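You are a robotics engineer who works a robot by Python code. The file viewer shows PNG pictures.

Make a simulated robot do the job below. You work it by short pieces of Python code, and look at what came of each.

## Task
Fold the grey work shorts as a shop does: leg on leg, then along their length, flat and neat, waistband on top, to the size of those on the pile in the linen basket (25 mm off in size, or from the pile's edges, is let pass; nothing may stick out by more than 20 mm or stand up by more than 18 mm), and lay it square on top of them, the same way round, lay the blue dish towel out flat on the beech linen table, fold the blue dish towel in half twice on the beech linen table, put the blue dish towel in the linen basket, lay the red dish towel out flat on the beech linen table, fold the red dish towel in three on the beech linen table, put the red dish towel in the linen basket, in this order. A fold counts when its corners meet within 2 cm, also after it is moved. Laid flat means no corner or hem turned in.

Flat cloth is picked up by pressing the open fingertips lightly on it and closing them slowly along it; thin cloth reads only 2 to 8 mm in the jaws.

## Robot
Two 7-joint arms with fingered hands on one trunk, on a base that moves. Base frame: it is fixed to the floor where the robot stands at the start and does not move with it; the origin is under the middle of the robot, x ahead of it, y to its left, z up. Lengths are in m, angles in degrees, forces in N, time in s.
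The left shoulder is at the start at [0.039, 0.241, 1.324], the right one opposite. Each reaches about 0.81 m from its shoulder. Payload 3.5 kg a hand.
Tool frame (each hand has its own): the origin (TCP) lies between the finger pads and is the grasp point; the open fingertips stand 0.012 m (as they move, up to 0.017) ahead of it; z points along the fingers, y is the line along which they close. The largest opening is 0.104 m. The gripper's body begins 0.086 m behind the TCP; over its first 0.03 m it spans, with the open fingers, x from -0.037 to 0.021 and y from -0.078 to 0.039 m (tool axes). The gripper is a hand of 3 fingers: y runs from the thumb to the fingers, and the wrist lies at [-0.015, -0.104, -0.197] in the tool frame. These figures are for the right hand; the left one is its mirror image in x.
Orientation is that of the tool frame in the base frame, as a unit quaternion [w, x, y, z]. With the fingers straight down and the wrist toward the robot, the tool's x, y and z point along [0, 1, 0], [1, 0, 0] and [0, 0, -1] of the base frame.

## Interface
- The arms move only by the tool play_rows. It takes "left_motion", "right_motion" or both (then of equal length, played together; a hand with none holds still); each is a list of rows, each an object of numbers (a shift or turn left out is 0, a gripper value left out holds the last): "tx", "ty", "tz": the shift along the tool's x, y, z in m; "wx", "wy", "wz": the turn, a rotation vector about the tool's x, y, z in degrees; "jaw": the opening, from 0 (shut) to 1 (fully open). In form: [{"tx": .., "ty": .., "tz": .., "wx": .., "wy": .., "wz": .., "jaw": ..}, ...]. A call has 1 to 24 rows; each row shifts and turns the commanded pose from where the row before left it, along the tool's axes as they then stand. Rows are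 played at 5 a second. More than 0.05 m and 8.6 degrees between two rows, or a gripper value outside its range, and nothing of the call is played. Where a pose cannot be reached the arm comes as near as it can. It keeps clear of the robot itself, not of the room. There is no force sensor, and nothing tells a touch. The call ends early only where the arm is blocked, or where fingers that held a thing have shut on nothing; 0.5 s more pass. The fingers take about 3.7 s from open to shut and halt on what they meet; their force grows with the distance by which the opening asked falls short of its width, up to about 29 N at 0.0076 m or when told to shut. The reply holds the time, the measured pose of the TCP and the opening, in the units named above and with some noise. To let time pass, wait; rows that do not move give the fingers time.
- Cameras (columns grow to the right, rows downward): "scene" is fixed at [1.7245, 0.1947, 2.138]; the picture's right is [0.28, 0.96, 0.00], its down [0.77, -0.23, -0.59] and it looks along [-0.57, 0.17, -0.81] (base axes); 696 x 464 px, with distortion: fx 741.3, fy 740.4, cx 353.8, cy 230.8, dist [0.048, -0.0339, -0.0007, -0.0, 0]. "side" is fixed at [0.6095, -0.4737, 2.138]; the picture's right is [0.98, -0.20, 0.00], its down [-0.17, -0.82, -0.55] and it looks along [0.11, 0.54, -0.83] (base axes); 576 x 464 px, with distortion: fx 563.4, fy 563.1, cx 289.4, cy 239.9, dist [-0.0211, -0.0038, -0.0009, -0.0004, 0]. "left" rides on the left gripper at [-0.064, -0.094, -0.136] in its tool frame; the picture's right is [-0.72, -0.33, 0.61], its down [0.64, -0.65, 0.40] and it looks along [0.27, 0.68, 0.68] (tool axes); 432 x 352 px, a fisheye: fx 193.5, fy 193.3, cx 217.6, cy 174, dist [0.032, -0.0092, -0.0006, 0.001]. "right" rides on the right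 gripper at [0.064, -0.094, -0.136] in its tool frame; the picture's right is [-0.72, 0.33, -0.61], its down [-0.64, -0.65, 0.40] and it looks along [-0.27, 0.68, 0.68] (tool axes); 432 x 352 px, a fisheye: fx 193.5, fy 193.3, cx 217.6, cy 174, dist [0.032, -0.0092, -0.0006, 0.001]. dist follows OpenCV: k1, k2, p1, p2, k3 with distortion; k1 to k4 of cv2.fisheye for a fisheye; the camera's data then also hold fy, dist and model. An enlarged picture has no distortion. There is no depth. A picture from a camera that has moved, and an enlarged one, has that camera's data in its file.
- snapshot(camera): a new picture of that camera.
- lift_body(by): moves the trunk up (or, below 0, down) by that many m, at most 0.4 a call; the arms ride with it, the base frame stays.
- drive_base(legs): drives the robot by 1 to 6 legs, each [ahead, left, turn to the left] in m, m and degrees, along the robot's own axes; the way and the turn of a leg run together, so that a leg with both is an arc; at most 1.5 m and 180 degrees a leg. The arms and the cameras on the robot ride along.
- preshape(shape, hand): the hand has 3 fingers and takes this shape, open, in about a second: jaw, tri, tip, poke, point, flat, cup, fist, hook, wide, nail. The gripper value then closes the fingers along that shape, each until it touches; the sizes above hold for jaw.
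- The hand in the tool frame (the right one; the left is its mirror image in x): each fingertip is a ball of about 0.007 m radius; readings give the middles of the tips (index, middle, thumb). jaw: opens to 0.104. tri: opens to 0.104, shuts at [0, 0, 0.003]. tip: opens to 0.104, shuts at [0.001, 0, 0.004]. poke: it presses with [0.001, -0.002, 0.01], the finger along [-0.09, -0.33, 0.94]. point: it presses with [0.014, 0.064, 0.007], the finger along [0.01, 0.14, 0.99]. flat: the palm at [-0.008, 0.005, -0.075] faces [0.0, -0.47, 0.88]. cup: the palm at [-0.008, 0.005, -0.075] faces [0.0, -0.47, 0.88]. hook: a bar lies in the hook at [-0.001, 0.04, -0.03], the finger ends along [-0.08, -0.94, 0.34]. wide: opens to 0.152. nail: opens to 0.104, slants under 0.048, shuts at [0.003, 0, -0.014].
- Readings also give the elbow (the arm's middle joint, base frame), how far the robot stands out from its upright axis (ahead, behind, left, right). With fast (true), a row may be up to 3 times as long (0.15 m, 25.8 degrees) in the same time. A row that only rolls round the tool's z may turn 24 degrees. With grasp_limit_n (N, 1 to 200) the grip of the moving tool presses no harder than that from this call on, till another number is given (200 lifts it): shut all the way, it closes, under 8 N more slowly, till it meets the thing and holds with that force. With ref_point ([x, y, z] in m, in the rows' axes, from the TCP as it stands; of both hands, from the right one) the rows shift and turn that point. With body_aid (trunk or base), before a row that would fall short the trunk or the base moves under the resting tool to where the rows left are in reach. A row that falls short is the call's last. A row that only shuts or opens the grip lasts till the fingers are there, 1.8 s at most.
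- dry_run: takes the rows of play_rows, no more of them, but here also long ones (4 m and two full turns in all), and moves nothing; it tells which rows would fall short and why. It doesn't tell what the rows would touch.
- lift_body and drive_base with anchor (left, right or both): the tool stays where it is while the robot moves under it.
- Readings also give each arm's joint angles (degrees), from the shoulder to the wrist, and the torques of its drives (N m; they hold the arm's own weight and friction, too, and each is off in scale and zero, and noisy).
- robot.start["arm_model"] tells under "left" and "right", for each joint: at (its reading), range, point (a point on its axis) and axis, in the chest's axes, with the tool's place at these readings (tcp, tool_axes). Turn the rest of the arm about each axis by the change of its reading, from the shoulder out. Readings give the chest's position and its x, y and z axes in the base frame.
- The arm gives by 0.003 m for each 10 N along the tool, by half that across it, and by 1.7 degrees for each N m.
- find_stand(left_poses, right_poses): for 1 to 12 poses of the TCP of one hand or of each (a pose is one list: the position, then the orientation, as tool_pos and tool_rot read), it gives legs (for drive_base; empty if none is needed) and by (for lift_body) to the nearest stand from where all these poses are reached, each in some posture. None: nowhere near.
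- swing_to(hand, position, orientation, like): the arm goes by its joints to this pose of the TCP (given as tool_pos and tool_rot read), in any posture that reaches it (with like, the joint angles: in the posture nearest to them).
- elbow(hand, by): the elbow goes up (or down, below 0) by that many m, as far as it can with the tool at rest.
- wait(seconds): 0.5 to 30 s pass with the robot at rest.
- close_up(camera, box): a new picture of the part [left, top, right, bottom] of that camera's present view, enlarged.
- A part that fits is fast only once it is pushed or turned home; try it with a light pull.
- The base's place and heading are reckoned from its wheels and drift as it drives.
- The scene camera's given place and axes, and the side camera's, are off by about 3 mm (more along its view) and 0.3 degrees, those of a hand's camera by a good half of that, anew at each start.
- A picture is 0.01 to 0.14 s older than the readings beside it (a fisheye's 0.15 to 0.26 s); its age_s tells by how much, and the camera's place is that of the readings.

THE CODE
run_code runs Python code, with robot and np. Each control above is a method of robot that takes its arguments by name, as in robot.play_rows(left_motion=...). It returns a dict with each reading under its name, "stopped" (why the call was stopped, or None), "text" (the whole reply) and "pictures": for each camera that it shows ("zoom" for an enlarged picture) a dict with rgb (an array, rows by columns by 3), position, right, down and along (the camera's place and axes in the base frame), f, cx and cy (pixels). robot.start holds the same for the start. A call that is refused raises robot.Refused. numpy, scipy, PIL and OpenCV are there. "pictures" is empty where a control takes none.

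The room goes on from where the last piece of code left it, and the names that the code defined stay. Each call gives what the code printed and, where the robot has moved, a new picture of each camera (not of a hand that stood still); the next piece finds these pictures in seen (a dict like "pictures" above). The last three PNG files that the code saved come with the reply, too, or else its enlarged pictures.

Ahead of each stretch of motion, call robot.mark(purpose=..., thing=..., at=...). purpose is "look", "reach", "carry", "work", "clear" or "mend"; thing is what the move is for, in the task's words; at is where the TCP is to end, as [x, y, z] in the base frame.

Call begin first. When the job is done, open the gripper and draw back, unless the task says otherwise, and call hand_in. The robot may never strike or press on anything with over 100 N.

Request:
begin()

```text
The code runs in /workdir/runs/start0.
clock: 0.0
left_tool_pos: [0.3459, 0.3449, 1.1138]
left_tool_rot: [-0.001, 0.707, 0.707, -0.001]
left_width: 0.1037
left_shape: jaw
left_fingertips: [[-0.0062, 0.058, 0.0031], [0.0107, 0.0589, 0.0044], [-0.0002, -0.0587, 0.0018]]
left_joint angles: [-2.9, 55.8, 20.0, 143.8, 53.7, -94.5, 33.7]
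left_joint torques: [3.54, 7.87, 4.37, 2.11, -0.31, 0.48, 0.1]
left_elbow: [0.049, 0.495, 1.16]
right_tool_pos: [0.4623, 0.0178, 1.1734]
right_tool_rot: [0.0, 0.707, 0.707, 0.0]
right_width: 0.1037
right_shape: jaw
right_fingertips: [[0.0061, 0.0577, 0.0026], [-0.0114, 0.0588, 0.0041], [0.0002, -0.0588, 0.0019]]
right_joint angles: [94.6, 11.8, -82.9, 103.7, 56.1, -96.8, 87.6]
right_joint torques: [14.75, -0.91, 6.6, -0.45, -0.64, 0.11, 0.09]
right_elbow: [0.34, -0.274, 1.336]
trunk travel left (down, up): [-0.419, 0.335]
robot x, y, heading: [0.0016, 0.0021, 0.2]
stands out: [0.54, 0.24, 0.57, 0.33]
chest position: [0.0188, 0.0, 1.3248]
chest axes: [[0.9986, 0.0, -0.0522], [0.0, 1.0, 0.0], [0.0522, 0.0, 0.9986]]
at 0 s; pictures: scene, right, left, side
```

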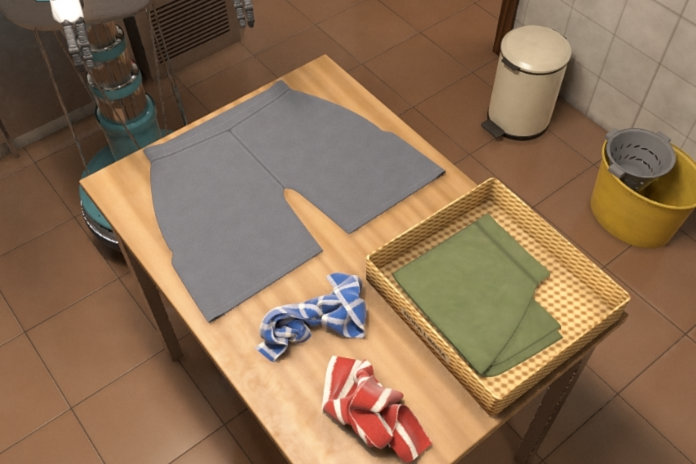

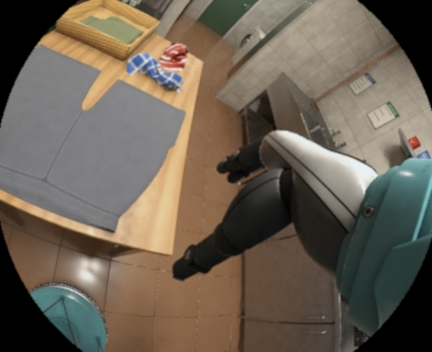

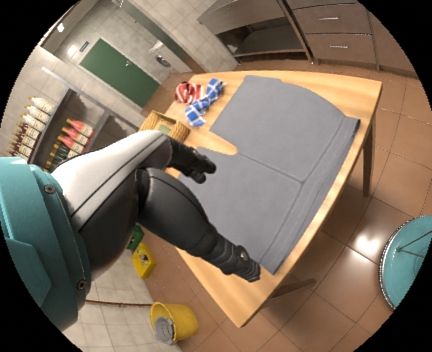

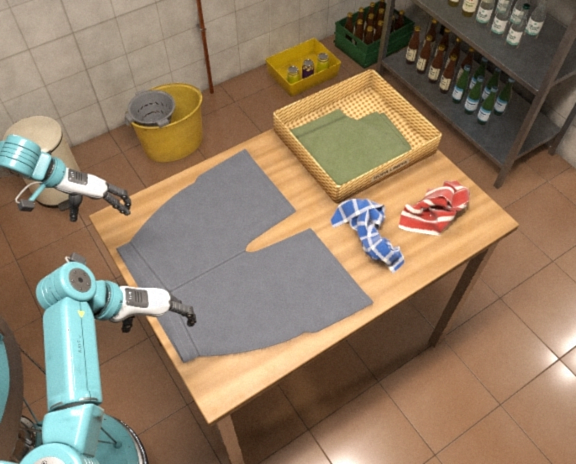

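```python
import json
print(robot.start.keys())
for k,v in robot.start.items():
    if k not in('pictures','text'): print(k, v)
for c,p in robot.start['pictures'].items():
    print(c,{k:(v if k!='rgb' else v.shape) for k,v in p.items()})
print([m for m in dir(robot) if not m.startswith('_')])
r=robot.close_up(camera='scene',box=[340,160,650,430])
print({k:(v if k!='rgb' else v.shape) for k,v in r['pictures']['zoom'].items()})
r2=robot.close_up(camera='side',box=[255,55,455,215])
```

```text
dict_keys(['stopped', 'text', 'clock', 'left_tool_pos', 'left_tool_rot', 'left_width', 'left_shape', 'left_fingertips', 'left_joint angles', 'left_joint torques', 'left_elbow', 'right_tool_pos', 'right_tool_rot', 'right_width', 'right_shape', 'right_fingertips', 'right_joint angles', 'right_joint torques', 'right_elbow', 'trunk travel left (down, up)', 'robot x, y, heading', 'stands out', 'chest position', 'chest axes', 'pictures', 'arm_model'])
stopped None
clock 0.0
left_tool_pos [0.3459, 0.3449, 1.1138]
left_tool_rot [-0.001, 0.707, 0.707, -0.001]
left_width 0.1037
left_shape jaw
left_fingertips [[-0.0062, 0.058, 0.0031], [0.0107, 0.0589, 0.0044], [-0.0002, -0.0587, 0.0018]]
left_joint angles [-2.9, 55.8, 20.0, 143.8, 53.7, -94.5, 33.7]
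left_joint torques [3.54, 7.87, 4.37, 2.11, -0.31, 0.48, 0.1]
left_elbow [0.049, 0.495, 1.16]
right_tool_pos [0.4623, 0.0178, 1.1734]
right_tool_rot [0.0, 0.707, 0.707, 0.0]
right_width 0.1037
right_shape jaw
right_fingertips [[0.0061, 0.0577, 0.0026], [-0.0114, 0.0588, 0.0041], [0.0002, -0.0588, 0.0019]]
right_joint angles [94.6, 11.8, -82.9, 103.7, 56.1, -96.8, 87.6]
right_joint torques [14.75, -0.91, 6.6, -0.45, -0.64, 0.11, 0.09]
right_elbow [0.34, -0.274, 1.336]
trunk travel left (down, up) [-0.419, 0.335]
robot x, y, heading [0.0016, 0.0021, 0.2]
stands out [0.54, 0.24, 0.57, 0.33]
chest position [0.0188, 0.0, 1.3248]
chest axes [[0.9986, 0.0, -0.0522], [0.0, 1.0, 0.0], [0.0522, 0.0, 0.9986]]
arm_model {'left': {'at': [-2.91, 55.8, 20.04, 143.76, 53.68, -94.52, 33.71], 'range': [[-66.0, 170.0], [-23.0, 147.0], [-147.0, 147.0], [2.0, 144.0], [-164.0, 164.0], [-115.0, 115.0], [-172.0, 172.0]], 'point': [[0.02, 0.1735, 0.0], [0.02, 0.2405, 0.0], [0.0174, 0.3154, -0.0508], [0.0388, 0.4955, -0.1626], [0.1126, 0.4647, -0.1139], [0.2235, 0.36, -0.0018], [0.2588, 0.36, -0.044]], 'axis': [[0.0, -1.0, 0.0], [0.9987, 0.0, -0.0507], [0.0285, -0.8271, 0.5614], [0.3029, -0.5281, -0.7933], [-0.5861, 0.5532, -0.592], [-0.4261, -0.8319, -0.3555], [-0.6408, 0.0002, 0.7677]], 'slides': [False, False, False, False, False, False, False], 'tcp': [0.3377, 0.3449, -0.1936], 'tool_axes': [[0.0, 1.0, -0.0002], [0.9988, 0.0, 0.0497], [0.0497, -0.0002, -0.9988]]}, 'right': {'at': [94.6, 11.8, -82.86, 103.65, 56.06, -96.8, 87.58], 'range': [[-66.0, 170.0], [-23.0, 147.0], [-147.0, 147.0], [2.0, 144.0], [-164.0, 164.0], [-115.0, 115.0], [-172.0, 172.0]], 'point': [[0.02, -0.1735, 0.0], [0.02, -0.2405, 0.0], [0.1083, -0.259, 0.0071], [0.3198, -0.2743, 0.0277], [0.3445, -0.185, 0.0413], [0.3363,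 0.0028, 0.0636], [0.3716, 0.0028, 0.0214]], 'axis': [[0.0, -1.0, 0.0], [0.0802, 0.0, -0.9968], [0.9757, -0.2045, 0.0785], [-0.1049, -0.1217, 0.987], [-0.0434, 0.9921, 0.1177], [0.7658, -0.0426, 0.6417], [0.6423, -0.0003, -0.7665]], 'slides': [False, False, False, False, False, False, False], 'tcp': [0.4508, 0.0178, -0.128], 'tool_axes': [[0.0004, 1.0, 0.0], [0.9987, -0.0004, 0.0517], [0.0517, 0.0, -0.9987]]}}
scene {'position': array([1.7245, 0.1947, 2.138 ]), 'right': array([0.2849, 0.9586, 0.    ]), 'down': array([ 0.7722, -0.2295, -0.5924]), 'along': array([-0.5679,  0.1688, -0.8056]), 'f': 741.3, 'cx': 353.8, 'cy': 230.8, 'fy': 740.4, 'dist': array([ 0.048 , -0.0339, -0.0007, -0.    ,  0.    ]), 'model': 'radial', 'age_s': 0.043, 'rgb': (464, 696, 3)}
right {'position': array([0.3685, 0.0818, 1.3102]), 'right': array([ 0.3282, -0.7194,  0.6122]), 'down': array([-0.6536, -0.6408, -0.4027]), 'along': array([ 0.6819, -0.2681, -0.6805]), 'f': 193.5, 'cx': 217.6, 'cy': 174.0, 'fy': 193.3, 'dist': array([ 0.032 , -0.0092, -0.0006,  0.001 ]), 'model': 'fisheye', 'age_s': 0.178, 'rgb': (352, 432, 3)}
left {'position': array([0.252 , 0.2801, 1.2497]), 'right': array([-0.3287, -0.7192, -0.6122]), 'down': array([-0.655 ,  0.6406, -0.4008]), 'along': array([ 0.6804,  0.2692, -0.6816]), 'f': 193.5, 'cx': 217.6, 'cy': 174.0, 'fy': 193.3, 'dist': array([ 0.032 , -0.0092, -0.0006,  0.001 ]), 'model': 'fisheye', 'age_s': 0.18, 'rgb': (352, 432, 3)}
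side {'position': array([ 0.6095, -0.4737,  2.138 ]), 'right': array([ 0.9797, -0.2005,  0.    ]), 'down': array([-0.1668, -0.8151, -0.5548]), 'along': array([ 0.1113,  0.5435, -0.832 ]), 'f': 563.4, 'cx': 289.4, 'cy': 239.9, 'fy': 563.1, 'dist': array([-0.0211, -0.0038, -0.0009, -0.0004,  0.    ]), 'model': 'radial', 'age_s': 0.044, 'rgb': (464, 576, 3)}
['Refused', 'start']
{'position': array([1.7245, 0.1947, 2.138 ]), 'right': array([0.2849, 0.9586, 0.    ]), 'down': array([ 0.7722, -0.2295, -0.5924]), 'along': array([-0.5679,  0.1688, -0.8056]), 'f': 1263.4, 'cx': 108.9, 'cy': 120.7, 'age_s': 0.043, 'rgb': (460, 696, 3)}
at 0 s; pictures: 002_zoom.png, 003_zoom.png
```

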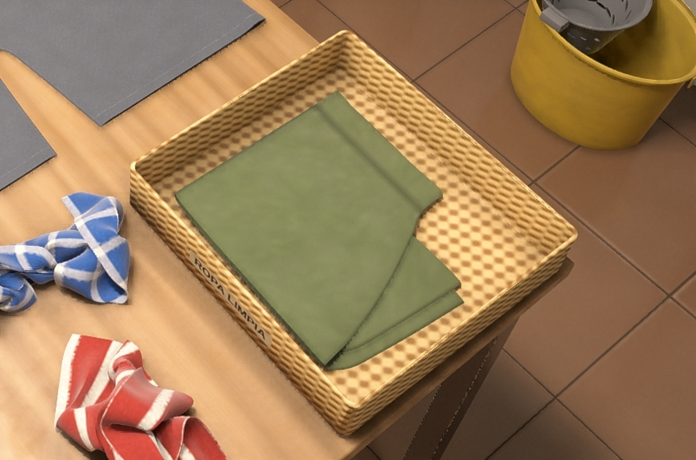

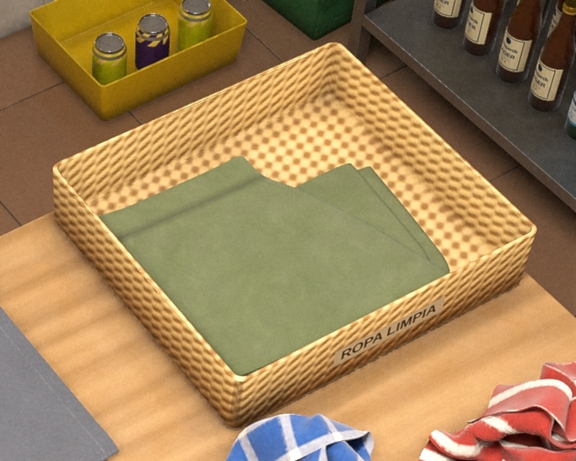

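```python
import cv2, numpy as np
from PIL import Image, ImageDraw
from scipy.spatial.transform import Rotation as Rot
np.set_printoptions(precision=4,suppress=True)
def ray(p,uv):
    uv=np.array(uv,float).reshape(-1,1,2)
    K=np.array([[p['f'],0,p['cx']],[0,p.get('fy',p['f']),p['cy']],[0,0,1]])
    m=p.get('model')
    if m=='fisheye': n=cv2.fisheye.undistortPoints(uv,K,np.array(p['dist'],float))
    elif m=='radial': n=cv2.undistortPoints(uv,K,np.array(p['dist'],float))
    else: n=cv2.undistortPoints(uv,K,np.zeros(5))
    n=n.reshape(-1,2)
    d=n[:,:1]*np.array(p['right'])+n[:,1:]*np.array(p['down'])+np.array(p['along'])
    return d/np.linalg.norm(d,axis=1,keepdims=True)
def onz(p,uv,z):
    d=ray(p,uv); o=np.array(p['position']); t=(z-o[2])/d[:,2]
    r=o+d*t[:,None]
    return r[0] if np.ndim(uv)==1 else r
def proj(p,X):
    X=np.array(X,float).reshape(-1,3)-np.array(p['position'])
    C=np.stack([X@p['right'],X@p['down'],X@p['along']],1)
    K=np.array([[p['f'],0,p['cx']],[0,p.get('fy',p['f']),p['cy']],[0,0,1]])
    m=p.get('model')
    if m=='fisheye':
        r=np.hypot(C[:,0],C[:,1])+1e-12; th=np.arctan2(r,C[:,2]); k=p['dist']
        td=th*(1+k[0]*th**2+k[1]*th**4+k[2]*th**6+k[3]*th**8)
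        return np.stack([K[0,0]*td*C[:,0]/r+K[0,2],K[1,1]*td*C[:,1]/r+K[1,2]],1)
    x=C[:,0]/C[:,2];y=C[:,1]/C[:,2]
    if m=='radial':
        k1,k2,p1,p2,k3=p['dist']; r2=x*x+y*y; f=1+k1*r2+k2*r2**2+k3*r2**3
        x,y=x*f+2*p1*x*y+p2*(r2+2*x*x), y*f+p1*(r2+2*y*y)+2*p2*x*y
    return np.stack([K[0,0]*x+K[0,2],K[1,1]*y+K[1,2]],1)
def tri(*obs):
    A=np.zeros((3,3));b=np.zeros(3);L=[]
    for p,uv in obs:
        d=ray(p,uv)[0];o=np.array(p['position']);M=np.eye(3)-np.outer(d,d);A+=M;b+=M@o;L.append((M,o))
    X=np.linalg.solve(A,b)
    return X,[round(float(np.linalg.norm(M@(X-o))),4) for M,o in L]
def zoom(cam,box):
    return robot.close_up(camera=cam,box=[int(v) for v in box])['pictures']['zoom']
def ortho(p,x0,x1,y0,y1,z,res=0.001,grid=0.05):
    # top view: image up = +x, image left = +y  (robot's view)
    xs=np.arange(x1,x0,-res); ys=np.arange(y1,y0,-res)
    Xg,Yg=np.meshgrid(xs,ys,indexing='ij')
    uv=proj(p,np.stack([Xg.ravel(),Yg.ravel(),np.full(Xg.size,z)],1)).astype(np.float32)
    im=cv2.remap(np.ascontiguousarray(p['rgb']),uv[:,0].reshape(Xg.shape),uv[:,1].reshape(Xg.shape),cv2.INTER_CUBIC)
    if grid:
        ov=im.copy()
        for x in np.arange(np.ceil(x0/grid-1e-6)*grid,x1,grid):
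            r=int(round((x1-x)/res)); cv2.line(ov,(0,r),(im.shape[1],r),(0,255,255),1)
        for y in np.arange(np.ceil(y0/grid-1e-6)*grid,y1,grid):
            c=int(round((y1-y)/res)); cv2.line(ov,(c,0),(c,im.shape[0]),(0,255,255),1)
        im=cv2.addWeighted(im,0.75,ov,0.25,0)
        for x in np.arange(np.ceil(x0/grid-1e-6)*grid,x1,grid):
            r=int(round((x1-x)/res)); cv2.putText(im,'%.2f'%x,(1,r-2),0,0.36,(255,255,0),1,cv2.LINE_AA)
        for y in np.arange(np.ceil(y0/grid-1e-6)*grid,y1,grid):
            c=int(round((y1-y)/res)); cv2.putText(im,'%.2f'%y,(c+1,11),0,0.36,(255,255,0),1,cv2.LINE_AA)
    return im
def save(im,name): Image.fromarray(im).save(name)
S0=robot.start['pictures']
sc,sd=S0['scene'],S0['side']
for n,a,b in [('tabl nearR',(80,181),(208,423)),('tab nearL',(326,55),(89,216)),('hemR out',(209,322),(373,302)),('hemR in',(323,250),(312,229)),('hemL in',(349,233),(296,211)),('hemL out',(446,172),(247,150)),('waistR',(143,150),(183,362)),('waistL',(281,80),(117,249)),
  ('bask nearR top',(367,258),(338,186)),('bask nearL top',(493,179),(274,112)),('bask farL',(630,298),(372,70)),('bask farR',(497,402),(441,135))]:
    print(n,*tri((sc,a),(sd,b)))
```

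```text
tabl nearR [ 0.5026 -0.0858  0.8475] [0.0029, 0.0029]
tab nearL [0.2422 0.5611 0.8456] [0.0031, 0.0031]
hemR out [0.9525 0.1301 0.8584] [0.0033, 0.0033]
hemR in [0.8498 0.3871 0.8553] [0.0002, 0.0002]
hemL in [0.8203 0.4544 0.8546] [0.0028, 0.0028]
hemL out [0.7205 0.7127 0.8562] [0.0009, 0.0009]
waistR [0.4637 0.0636 0.8648] [0.0032, 0.0032]
waistL [0.3194 0.4228 0.8606] [0.002, 0.002]
bask nearR top [0.9399 0.4583 0.9294] [0.0051, 0.0051]
bask nearL top [0.8208 0.7764 0.9292] [0.0054, 0.0054]
bask farL [1.1678 0.9085 0.9258] [0.0038, 0.0038]
bask farR [1.2887 0.5877 0.9243] [0.0066, 0.0066]
at 0 s; pictures: none, as the robot has not moved
```

```python
save(ortho(sc,0.2,1.5,-0.15,1.0,0.852,res=0.00125,grid=0.1),'a.png')
save(ortho(sd,0.2,1.5,-0.15,1.0,0.852,res=0.00125,grid=0.1),'b.png')
```

```text
at 0 s; pictures: a.png, b.png
```

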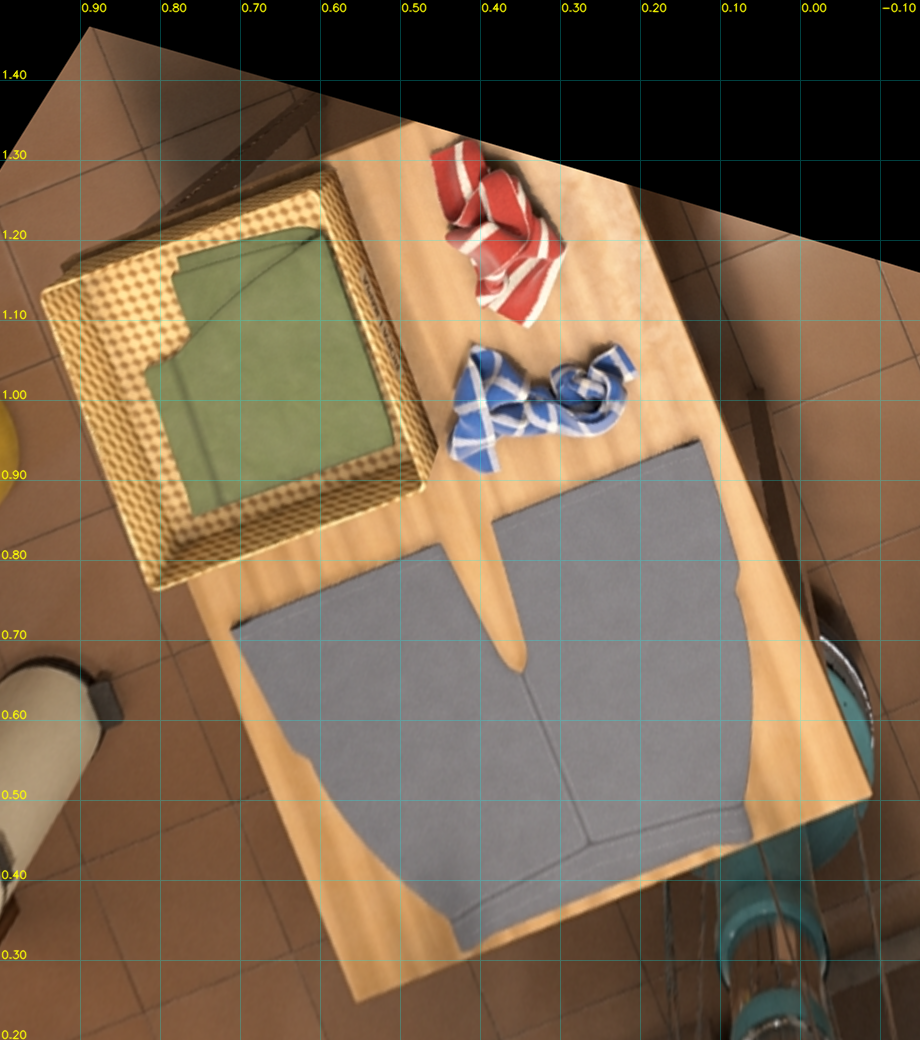

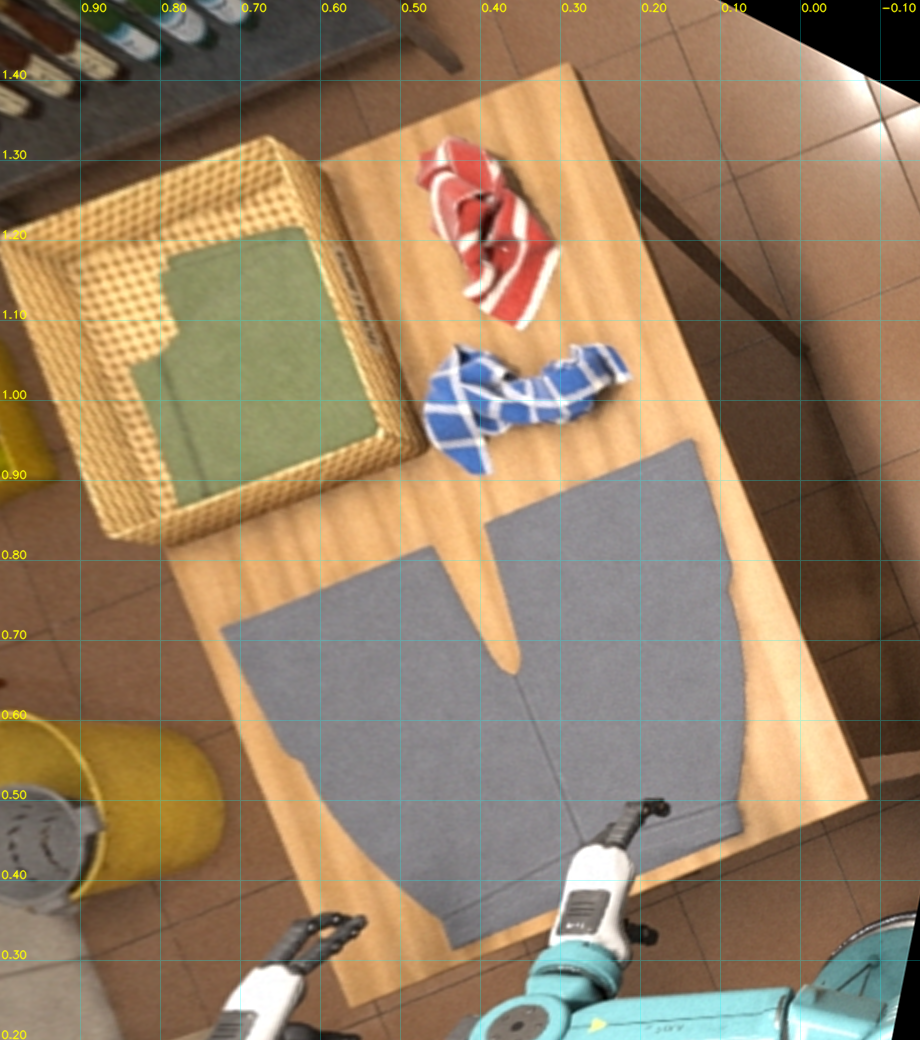

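```python
z1=zoom('scene',[120,60,460,340])
z2=zoom('scene',[240,255,450,464])
z3=zoom('side',[315,165,485,285])
```

```text
at 0 s; pictures: 004_zoom.png, 005_zoom.png, 006_zoom.png
```

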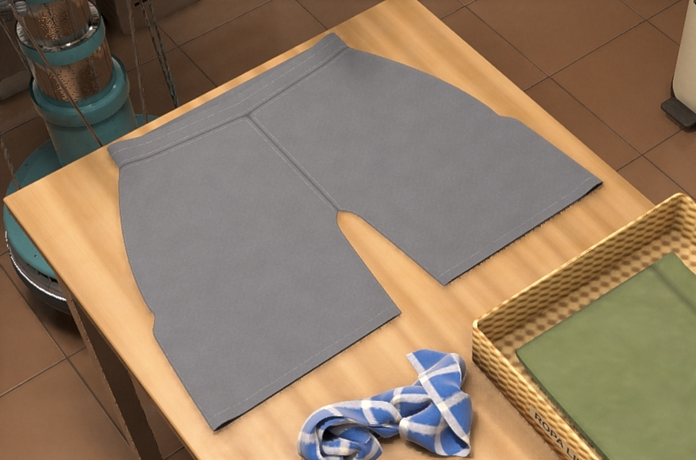

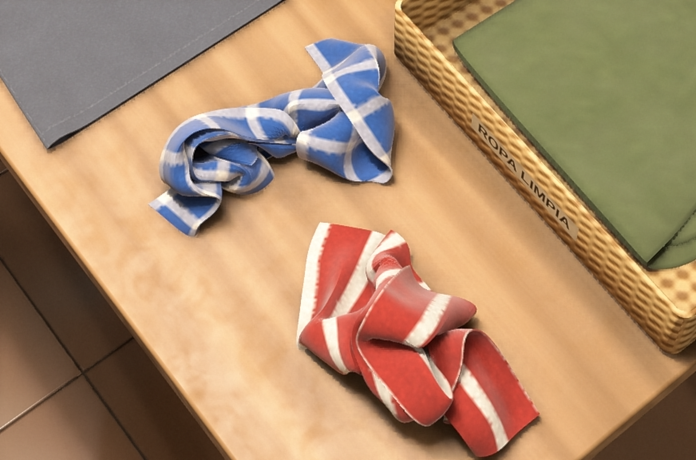

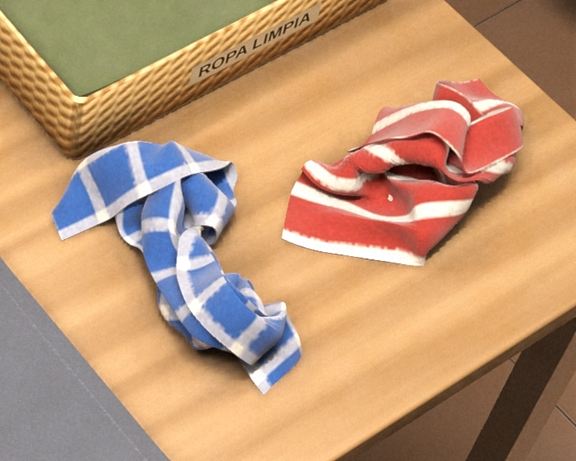

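```python
zp1=zoom('scene',[385,200,585,390])
zp2=zoom('side',[280,95,420,195])
zp3=zoom('scene',[460,280,580,385])
```

```text
at 0 s; pictures: 007_zoom.png, 008_zoom.png, 009_zoom.png
```

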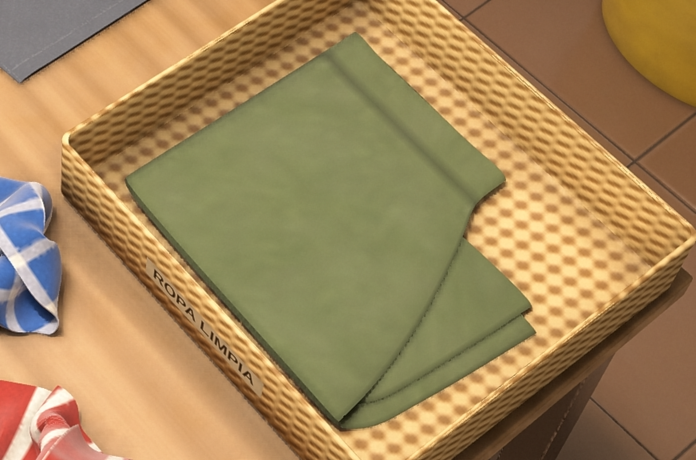

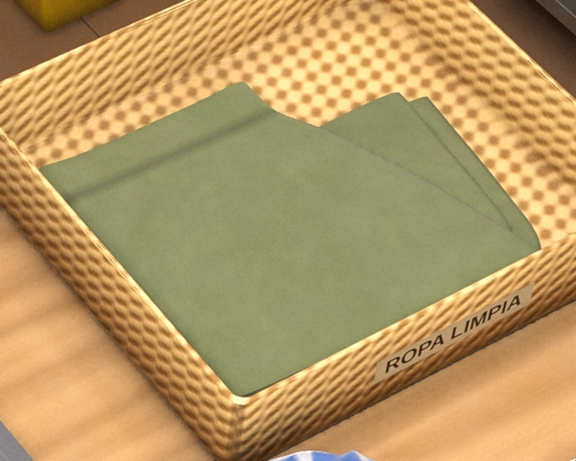

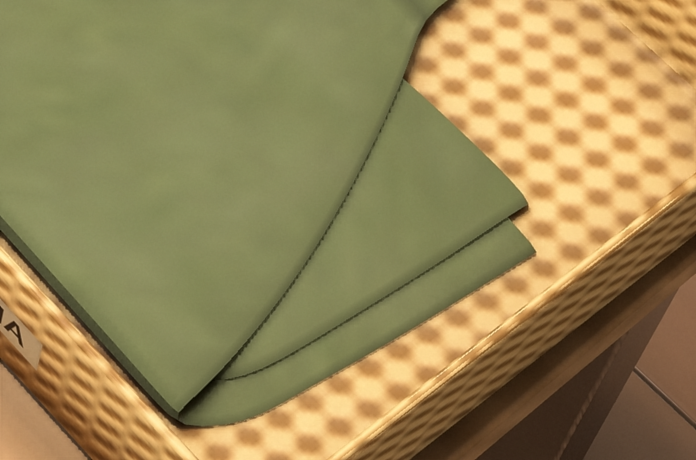

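```python
TH=np.radians(21.9); U=np.array([np.cos(TH),np.sin(TH),0]); V=np.array([-np.sin(TH),np.cos(TH),0]); O=np.array([0.5026,-0.0858,0])
def T(X): X=np.array(X,float); return np.stack([(X-O)@U,(X-O)@V,X[...,2]],-1)
def B(t): t=np.array(t,float); return O+t[...,0:1]*U+t[...,1:2]*V+t[...,2:3]*np.array([0,0,1.])
for n,a,b in [('waist far',(504,180),(246,82)),('band end',(474,205),(271,107)),('hem up',(530,307),(398,92)),('hem low',(535,333),(428,97)),('fold near',(126,180),(240,397))]:
    X,e=tri((zp1,a),(zp2,b)); print(n,X,T(X),e)
for z in (0.87,0.88):
  print(z,T(onz(zp1,[(356,33),(504,180),(126,180),(341,420),(530,307),(535,333)],z)))
zz=zoom('scene',[0,0,280,280]); zz=zoom('side',[0,130,240,464])
```

```text
waist far [1.0423 0.8176 0.8634] [0.8377 0.6369 0.8634] [0.0047, 0.0047]
band end [1.0556 0.7855 0.862 ] [0.8381 0.6022 0.862 ] [0.007, 0.007]
hem up [1.1577 0.7869 0.8592] [0.9334 0.5654 0.8592] [0.005, 0.005]
hem low [1.18   0.7805 0.8568] [0.9517 0.5511 0.8568] [0.004, 0.004]
fold near [0.9569 0.5076 0.8707] [0.6429 0.3811 0.8707] [0.003, 0.003]
0.87 [[0.6521 0.6397 0.87  ]
 [0.8413 0.627  0.87  ]
 [0.6437 0.3781 0.87  ]
 [0.914  0.3657 0.87  ]
 [0.9373 0.5533 0.87  ]
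 [0.9557 0.5388 0.87  ]]
0.88 [[0.6567 0.6331 0.88  ]
 [0.8444 0.6205 0.88  ]
 [0.6484 0.3736 0.88  ]
 [0.9165 0.3613 0.88  ]
 [0.9397 0.5474 0.88  ]
 [0.9579 0.5331 0.88  ]]
at 0 s; pictures: 010_zoom.png, 011_zoom.png
```

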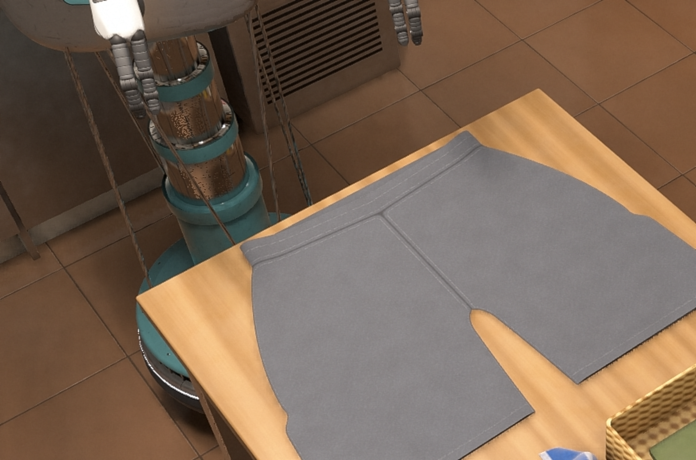

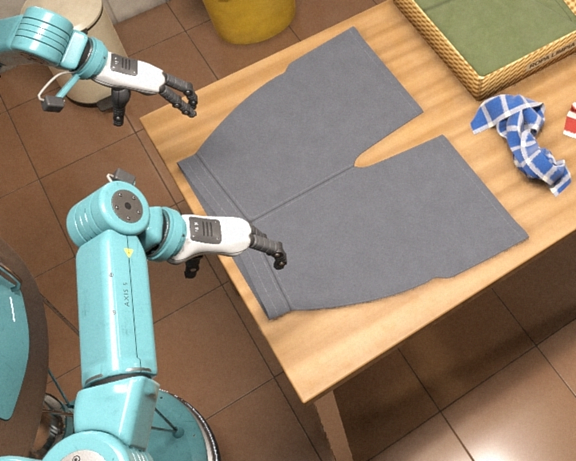

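```python
def orthoT(p,u0,u1,v0,v1,z,res=0.001,grid=0.05,alpha=0.25):
    us=np.arange(u1,u0,-res); vs=np.arange(v1,v0,-res)
    Ug,Vg=np.meshgrid(us,vs,indexing='ij')
    P=B(np.stack([Ug.ravel(),Vg.ravel(),np.full(Ug.size,z)],1))
    uv=proj(p,P).astype(np.float32)
    uv[((P-p['position'])@p['along'])<(0.02 if p.get('model')!='fisheye' else -0.05)]=-10
    im=cv2.remap(np.ascontiguousarray(p['rgb']),uv[:,0].reshape(Ug.shape),uv[:,1].reshape(Ug.shape),cv2.INTER_CUBIC)
    if grid:
        ov=im.copy()
        gu=np.arange(np.ceil(u0/grid-1e-6)*grid,u1,grid); gv=np.arange(np.ceil(v0/grid-1e-6)*grid,v1,grid)
        for x in gu: r=int(round((u1-x)/res)); cv2.line(ov,(0,r),(im.shape[1],r),(0,255,255),1)
        for y in gv: c=int(round((v1-y)/res)); cv2.line(ov,(c,0),(c,im.shape[0]),(0,255,255),1)
        im=cv2.addWeighted(im,1-alpha,ov,alpha,0)
        for x in gu: r=int(round((u1-x)/res)); cv2.putText(im,'%.2f'%x,(1,r-2),0,0.36,(255,255,0),1,cv2.LINE_AA)
        for y in gv: c=int(round((v1-y)/res)); cv2.putText(im,'%.2f'%y,(c+1,11),0,0.36,(255,255,0),1,cv2.LINE_AA)
    return im
save(np.hstack([orthoT(sc,-1.2,2.2,-1.0,2.0,0,res=0.005,grid=0.25),orthoT(sd,-1.2,2.2,-1.0,2.0,0,res=0.005,grid=0.25)]),'a.png')
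save(np.hstack([orthoT(S0['left'],-1.2,2.2,-1.5,2.0,0,res=0.005,grid=0.25),orthoT(S0['right'],-1.2,2.2,-1.5,2.0,0,res=0.005,grid=0.25)]),'b.png')
print(T([0,0,0]))
qd=[0,0.7071,0.7071,0]
for x in (0.6,0.7,0.8,0.9,1.0):
    r=robot.find_stand(left_poses=[[x,0.24,0.85]+qd]); print(x,r['text'])
```

```text
[-0.4343  0.2671  0.    ]
0.6 legs: []
by: -0.1
0.7 legs: []
by: -0.3
0.8 legs: [[0.15, 0.0, 0.0]]
by: -0.2
0.9 legs: [[0.225, -0.075, 0.0]]
by: -0.3
1.0 legs: [[0.225, 0.075, 0.0], [0.0, 0.0, -30.0]]
by: -0.2
at 0 s; pictures: scene, side, a.png, b.png
```

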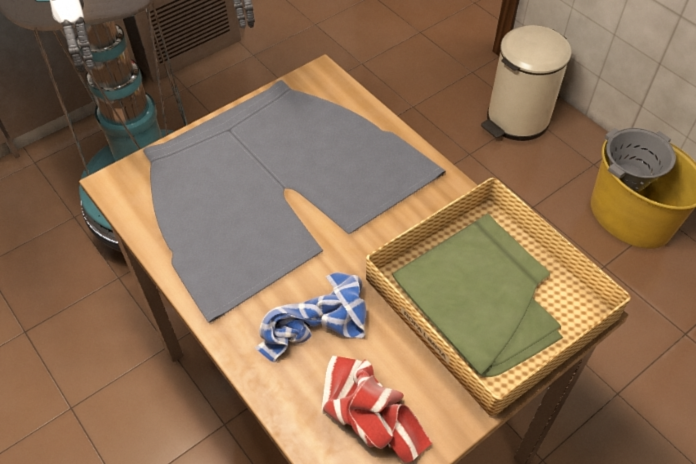

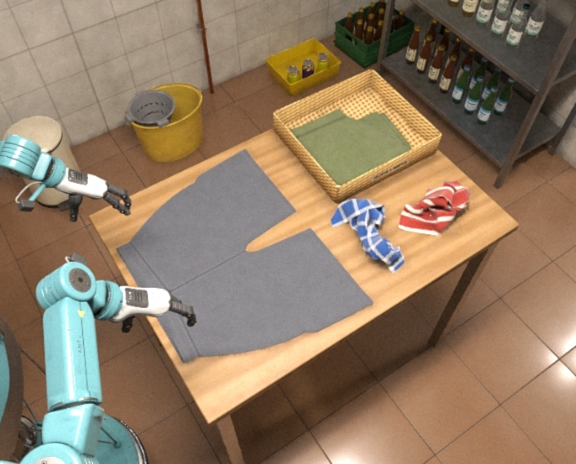

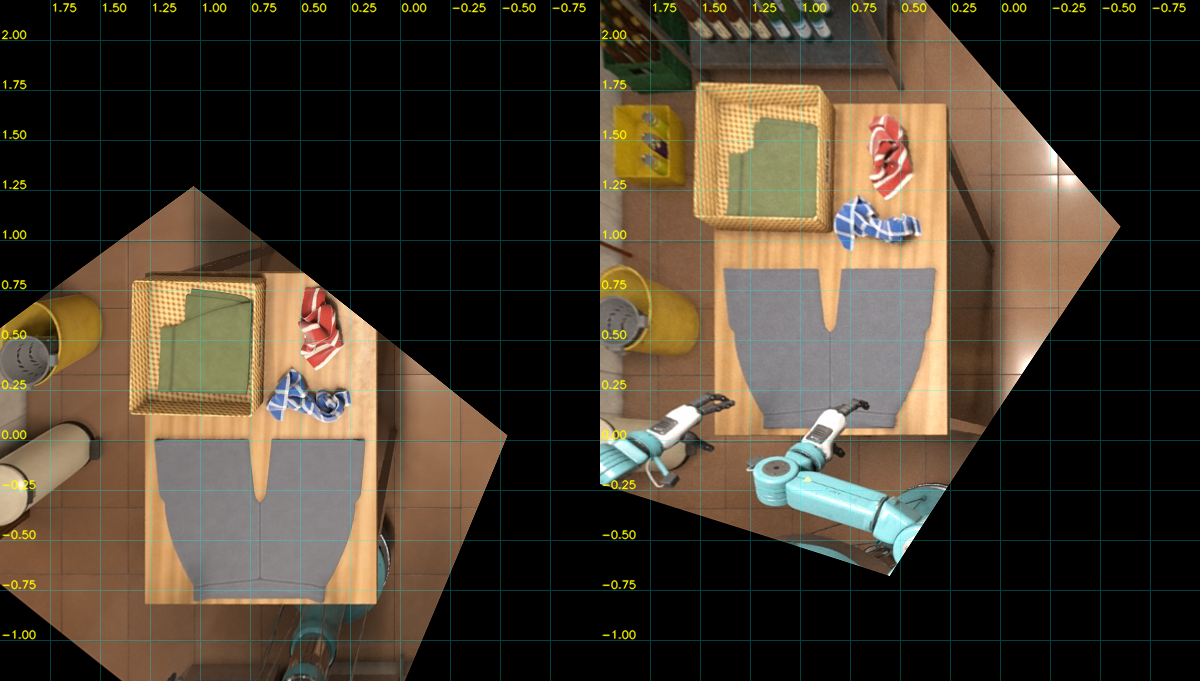

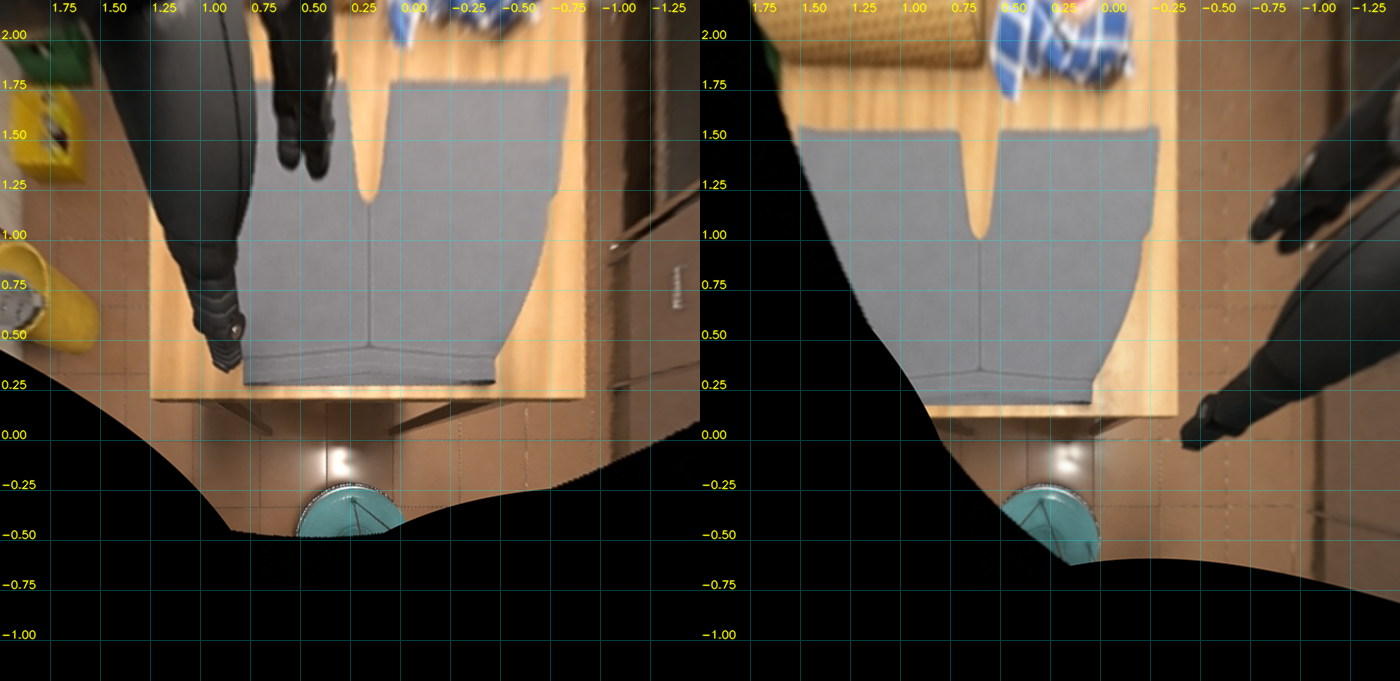

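```python
from scipy.optimize import least_squares
AM=robot.start['arm_model']
def rod(a,t):
    K=np.array([[0,-a[2],a[1]],[a[2],0,-a[0]],[-a[1],a[0],0]]); return np.eye(3)+np.sin(t)*K+(1-np.cos(t))*K@K
class Arm:
    def __init__(s,m):
        s.q0=np.radians(m['at']); s.rng=np.radians(m['range']); s.P=np.array(m['point']); s.A=np.array(m['axis']); s.A/=np.linalg.norm(s.A,axis=1,keepdims=True)
        s.t=np.array(m['tcp']); s.R=Rot.from_matrix(np.array(m['tool_axes']).T).as_matrix()
    def fk(s,q):
        R=np.eye(3);t=np.zeros(3);Ps=[];As=[]
        for i in range(7):
            Ps.append(R@s.P[i]+t);As.append(R@s.A[i])
            Ri=rod(s.A[i],q[i]-s.q0[i]); t=t+R@(s.P[i]-Ri@s.P[i]); R=R@Ri
        return R@s.t+t,R@s.R,np.array(Ps),np.array(As)
    def ik(s,p,R,q,it=60,margin=np.radians(3)):
        q=q.copy(); lo=s.rng[:,0]+margin; hi=s.rng[:,1]-margin
        for k in range(it):
            x,Rx,Ps,As=s.fk(q); e=np.r_[p-x,0.25*Rot.from_matrix(R@Rx.T).as_rotvec()]
            if np.linalg.norm(e)<3e-4: break
            J=np.vstack([np.cross(As,x-Ps).T,0.25*As.T])
            w=np.ones(7)
            for _ in range(2):
                Jw=J*w; dq=w*(Jw.T@np.linalg.solve(Jw@Jw.T+2e-4*np.eye(6),e))
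                w=np.where(((q<=lo+1e-6)&(dq<0))|((q>=hi-1e-6)&(dq>0)),0,w)
            n=np.abs(dq).max(); q=np.clip(q+dq*min(1,0.3/max(n,1e-9)),lo,hi)
        return q,np.linalg.norm(e)
ARM={h:Arm(AM[h]) for h in AM}
for z in (0,0.3,0.6,0.8,0.9,1.0,1.1,1.3): print(z,proj(sc,[0,0,z]),proj(sd,[0,0,z]))
# montage of candidate tie points
pts={'TnR':B([0,0,.85]),'TnL':B([0,.697,.85]),'TfR':B([1.02,0,.85]),'hRo':[0.9525,0.1301,0.855],'hRi':[0.8498,0.3871,0.855],'hLi':[0.8203,0.4544,0.855],'hLo':[0.7205,0.7127,0.855],'crotch':[0.658,0.352,0.855]}
rows=[]
for cam in ('scene','side','left','right'):
    p=S0[cam]; row=[]
    for n,X in pts.items():
        t=T(X); row.append(orthoT(p,t[0]-.03,t[0]+.03,t[1]-.03,t[1]+.03,0.85,res=0.0004,grid=0.01)[:150,:150])
    rows.append(np.hstack(row))
save(np.vstack(rows),'a.png')
```

```text
0 [[164.9336 225.0836]] [[ 92.8179 495.6156]]
0.3 [[145.9275 170.0751]] [[ 64.3205 478.6341]]
0.6 [[122.5247 102.6684]] [[ 26.2249 455.8288]]
0.8 [[103.6596  48.5362]] [[ -7.1746 435.7338]]
0.9 [[92.9954 17.9917]] [[-27.2318 423.6192]]
1.0 [[ 81.3662 -15.2889]] [[-50.1607 409.7251]]
1.1 [[ 68.6437 -51.6862]] [[-76.6127 393.6343]]
1.3 [[  39.3158 -135.6826]] [[-143.8074  352.4358]]
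at 0 s; pictures: a.png
```

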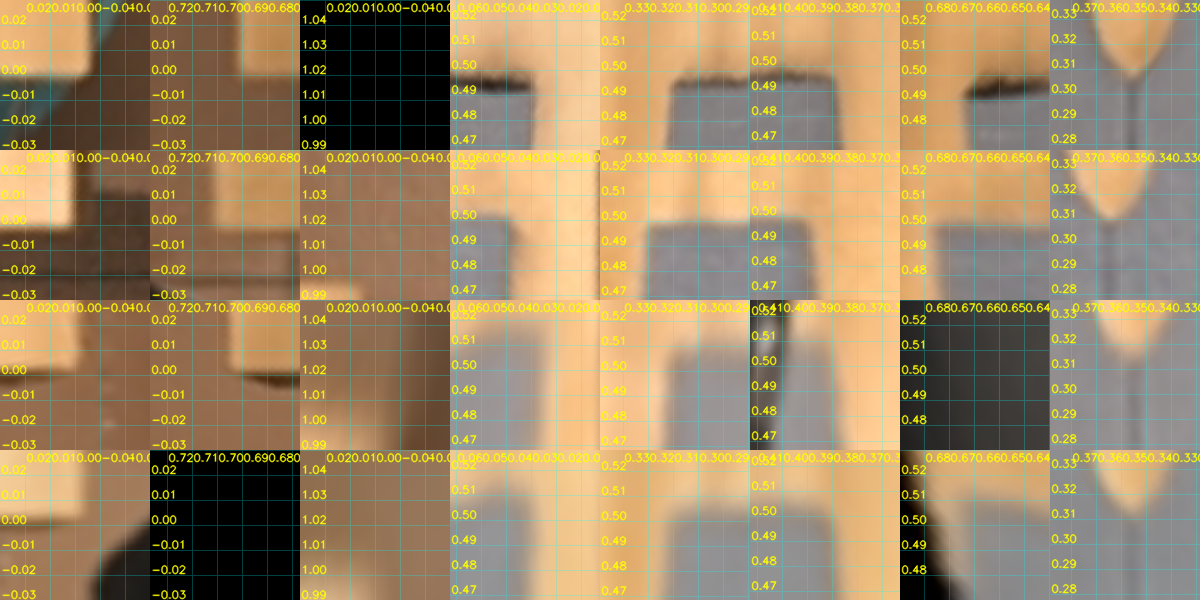

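```python
def q2R(q): return Rot.from_quat([q[1],q[2],q[3],q[0]]).as_matrix()
def R2q(R): q=Rot.from_matrix(R).as_quat(); return [float(q[3]),float(q[0]),float(q[1]),float(q[2])]
def tips(st,h): return np.array(st[h+'_tool_pos'])+np.array(st[h+'_fingertips'])@q2R(st[h+'_tool_rot']).T
ST=robot.start
tiles=[];ZT={}
for cam in ('scene','side'):
    row=[]
    for h in ('left','right'):
        tp=tips(ST,h); c=proj(S0[cam],tp).mean(0); W,H=S0[cam]['rgb'].shape[1::-1]
        x0=int(np.clip(c[0]-55,0,W-110)); y0=int(np.clip(c[1]-37,0,H-74))
        z=zoom(cam,[x0,y0,x0+110,y0+74]); ZT[cam,h]=z
        im=np.zeros((464,696,3),np.uint8); a=z['rgb']; im[:a.shape[0],:a.shape[1]]=a
        for X,uv in zip(tp,proj(z,tp)):
            r=0.007*z['f']/np.linalg.norm(X-z['position']); cv2.circle(im,(int(uv[0]),int(uv[1])),int(r),(0,255,0),1)
        print(cam,h,proj(z,tp)); row.append(im)
    tiles.append(np.hstack(row))
save(np.vstack(tiles),'a.png')
```

```text
scene left [[354.386  151.9589]
 [403.2837 147.709 ]
 [305.3094 -53.8426]]
scene right [[382.357  305.3311]
 [326.6262 322.1758]
 [333.0619  75.43  ]]
side left [[384.9209 232.0646]
 [385.9616 203.0045]
 [109.3678 262.6291]]
side right [[395.0015 192.8108]
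 [403.7583 237.3148]
 [ 70.5491 266.011 ]]
at 0 s; pictures: a.png
```

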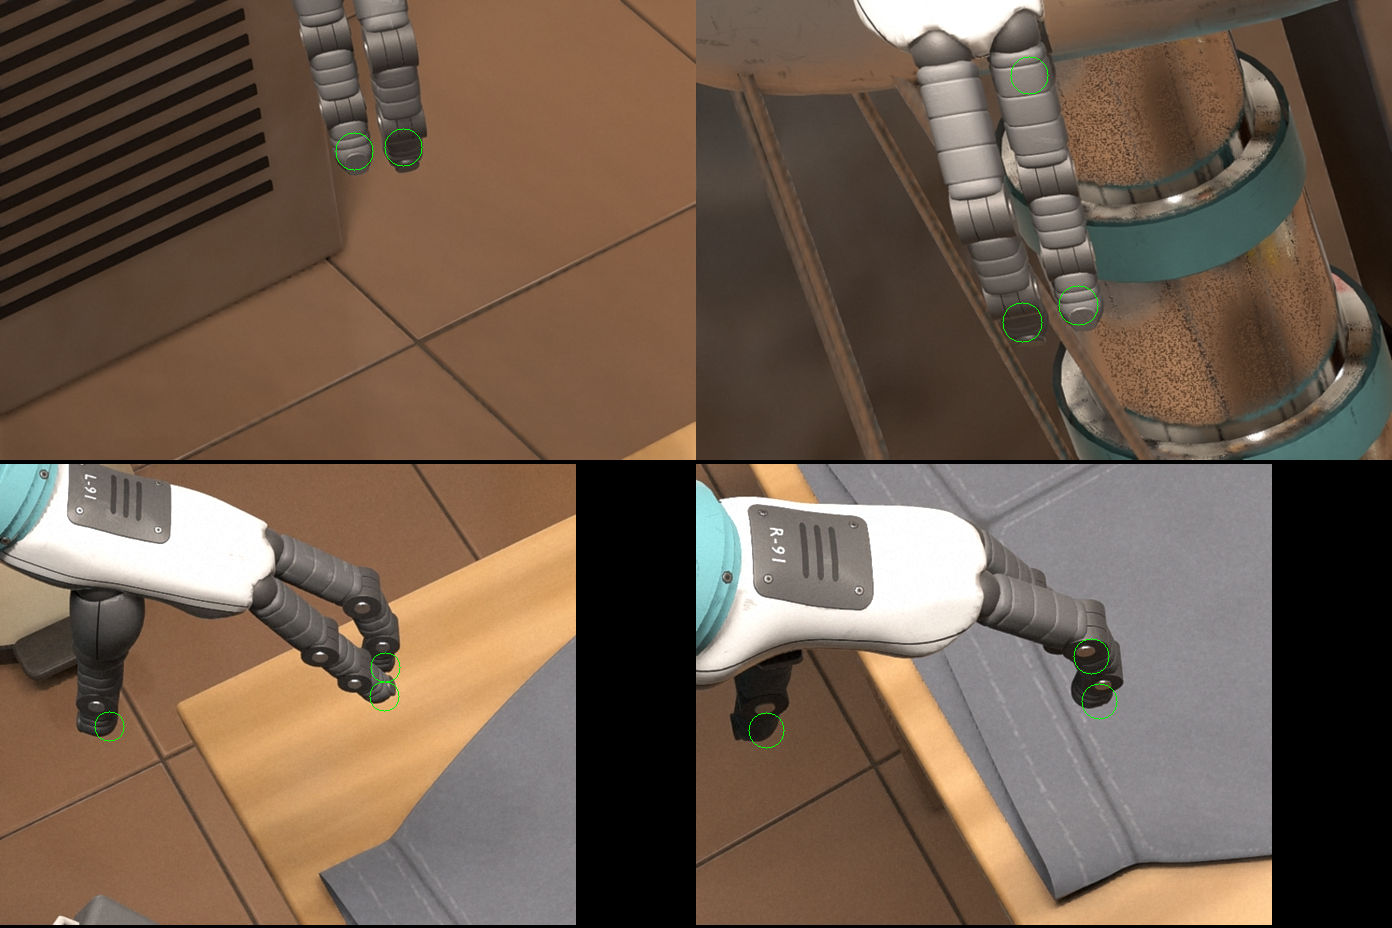

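```python
names=list(pts)
M={'scene':{'TnR':(91,76),'TnL':(238,77),'hRo':(536,92),'hRi':(671,84),'hLi':(835,79),'hLo':(963,99),'crotch':(1133,77)},
'side':{'TnR':(73,227),'TnL':(215,229),'hRo':(511,217),'hRi':(649,224),'hLi':(808,219),'hLo':(935,225),'crotch':(1110,219)},
'left':{'TnR':(81,370),'TnL':(232,371),'hRo':(545,322),'hRi':(669,347),'hLi':(833,338),'crotch':(1134,357)},
'right':{'TnR':(84,517),'hRo':(533,488),'hRi':(668,508),'hLi':(833,508),'hLo':(955,495),'crotch':(1134,515)}}
OBS=[]
for ci,cam in enumerate(M):
    for n,(c,r) in M[cam].items():
        t=T(pts[n]); k=names.index(n)
        P=B([t[0]+.03-(r-150*ci)*0.0004,t[1]+.03-(c-150*k)*0.0004,0.85])
        OBS.append((cam,n,proj(S0[cam],P)[0]))
FO=[('scene','left',0,(354,155)),('scene','left',1,(404,152)),('scene','right',0,(384,309)),('scene','right',1,(327,325)),
    ('side','left',0,(381,223)),('side','left',1,(381,193)),('side','left',2,(101,257)),('side','right',1,(397,227)),('side','right',2,(60,259))]
def adj(p,x):
    R=Rot.from_rotvec(x[3:]).as_matrix(); q=dict(p); q['position']=p['position']+x[:3]
    for k in('right','down','along'): q[k]=R@p[k]
    return q
pn=[n for n in names if n!='TfR']; cams=list(M)
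def res(x):
    C={c:adj(S0[c],x[6*i:6*i+6]) for i,c in enumerate(cams)}; P={n:x[24+3*i:27+3*i] for i,n in enumerate(pn)}
    r=[]
    for i,c in enumerate(cams):
        s=1 if i<2 else 0.55; r+=list(x[6*i:6*i+3]/(0.003*s))+list(x[6*i+3:6*i+6]/(np.radians(0.22)*s))
    for c,n,uv in OBS: r+=list((proj(C[c],P[n])[0]-uv)/0.5)
    for c,h,k,uv in FO: r+=list((proj(adj(ZT[c,h],x[6*cams.index(c):6*cams.index(c)+6]),tips(ST,h)[k])[0]-uv)/4)
    r.append((P['TnR'][2]-P['TnL'][2])/0.0002)
    for n in('hRi','hLi','crotch'): r.append((P[n][2]-P['TnR'][2]-0.004)/0.002)
    return np.array(r)
x0=np.r_[np.zeros(24),np.concatenate([pts[n] for n in pn])]
s=least_squares(res,x0); print(s.cost)
CAL={c:s.x[6*i:6*i+6] for i,c in enumerate(cams)}
for c in cams: print(c,CAL[c][:3],np.degrees(CAL[c][3:]))
cov=np.linalg.inv(s.jac.T@s.jac)
for i,n in enumerate(pn): print(n,T(s.x[24+3*i:27+3*i]),np.sqrt(np.diag(cov)[24+3*i:27+3*i]))
def C(cam,p): return adj(p,CAL[cam]) if cam in('scene','side') else p
def snap(cam): return C(cam,robot.snapshot(camera=cam)['pictures'][cam])
def zoomc(cam,box): return C(cam,zoom(cam,box))
a,b=C('scene',zp1),C('side',zp2)
for n,pa,pb in [('waist far',(504,180),(246,82)),('hem up',(530,307),(398,92)),('hem low',(535,333),(428,97)),('fold near',(126,180),(240,397))]:
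    X,e=tri((a,pa),(b,pb)); print(n,T(X),e)
```

```text
14.387862364448354
scene [-0.0012  0.0012 -0.0001] [0.0822 0.0094 0.0968]
side [ 0.0002 -0.0009  0.0002] [-0.1467 -0.1137 -0.0262]
left [-0.0007 -0.0016  0.0004] [-0.1008  0.0518 -0.0809]
right [-0.0015 -0.0011  0.0018] [ 0.0007  0.0177 -0.0193]
TnR [ 0.0004 -0.0048  0.8514] [0.0011 0.001  0.0013]
TnL [-0.0005  0.6918  0.8514] [0.0014 0.0014 0.0013]
hRo [0.4978 0.0295 0.861 ] [0.0013 0.0011 0.0017]
hRi [0.4973 0.3106 0.856 ] [0.0012 0.0012 0.0016]
hLi [0.4968 0.3784 0.8562] [0.0012 0.0013 0.0016]
hLo [0.4958 0.6578 0.8629] [0.0014 0.0017 0.002 ]
crotch [0.3086 0.3444 0.8547] [0.0011 0.0011 0.0015]
waist far [0.8377 0.6341 0.8649] [0.0004, 0.0004]
hem up [0.9333 0.5628 0.8608] [0.0007, 0.0007]
hem low [0.9515 0.5485 0.8584] [0.0003, 0.0003]
fold near [0.6433 0.379  0.8715] [0.0009, 0.0009]
at 0 s; pictures: none, as the robot has not moved
```

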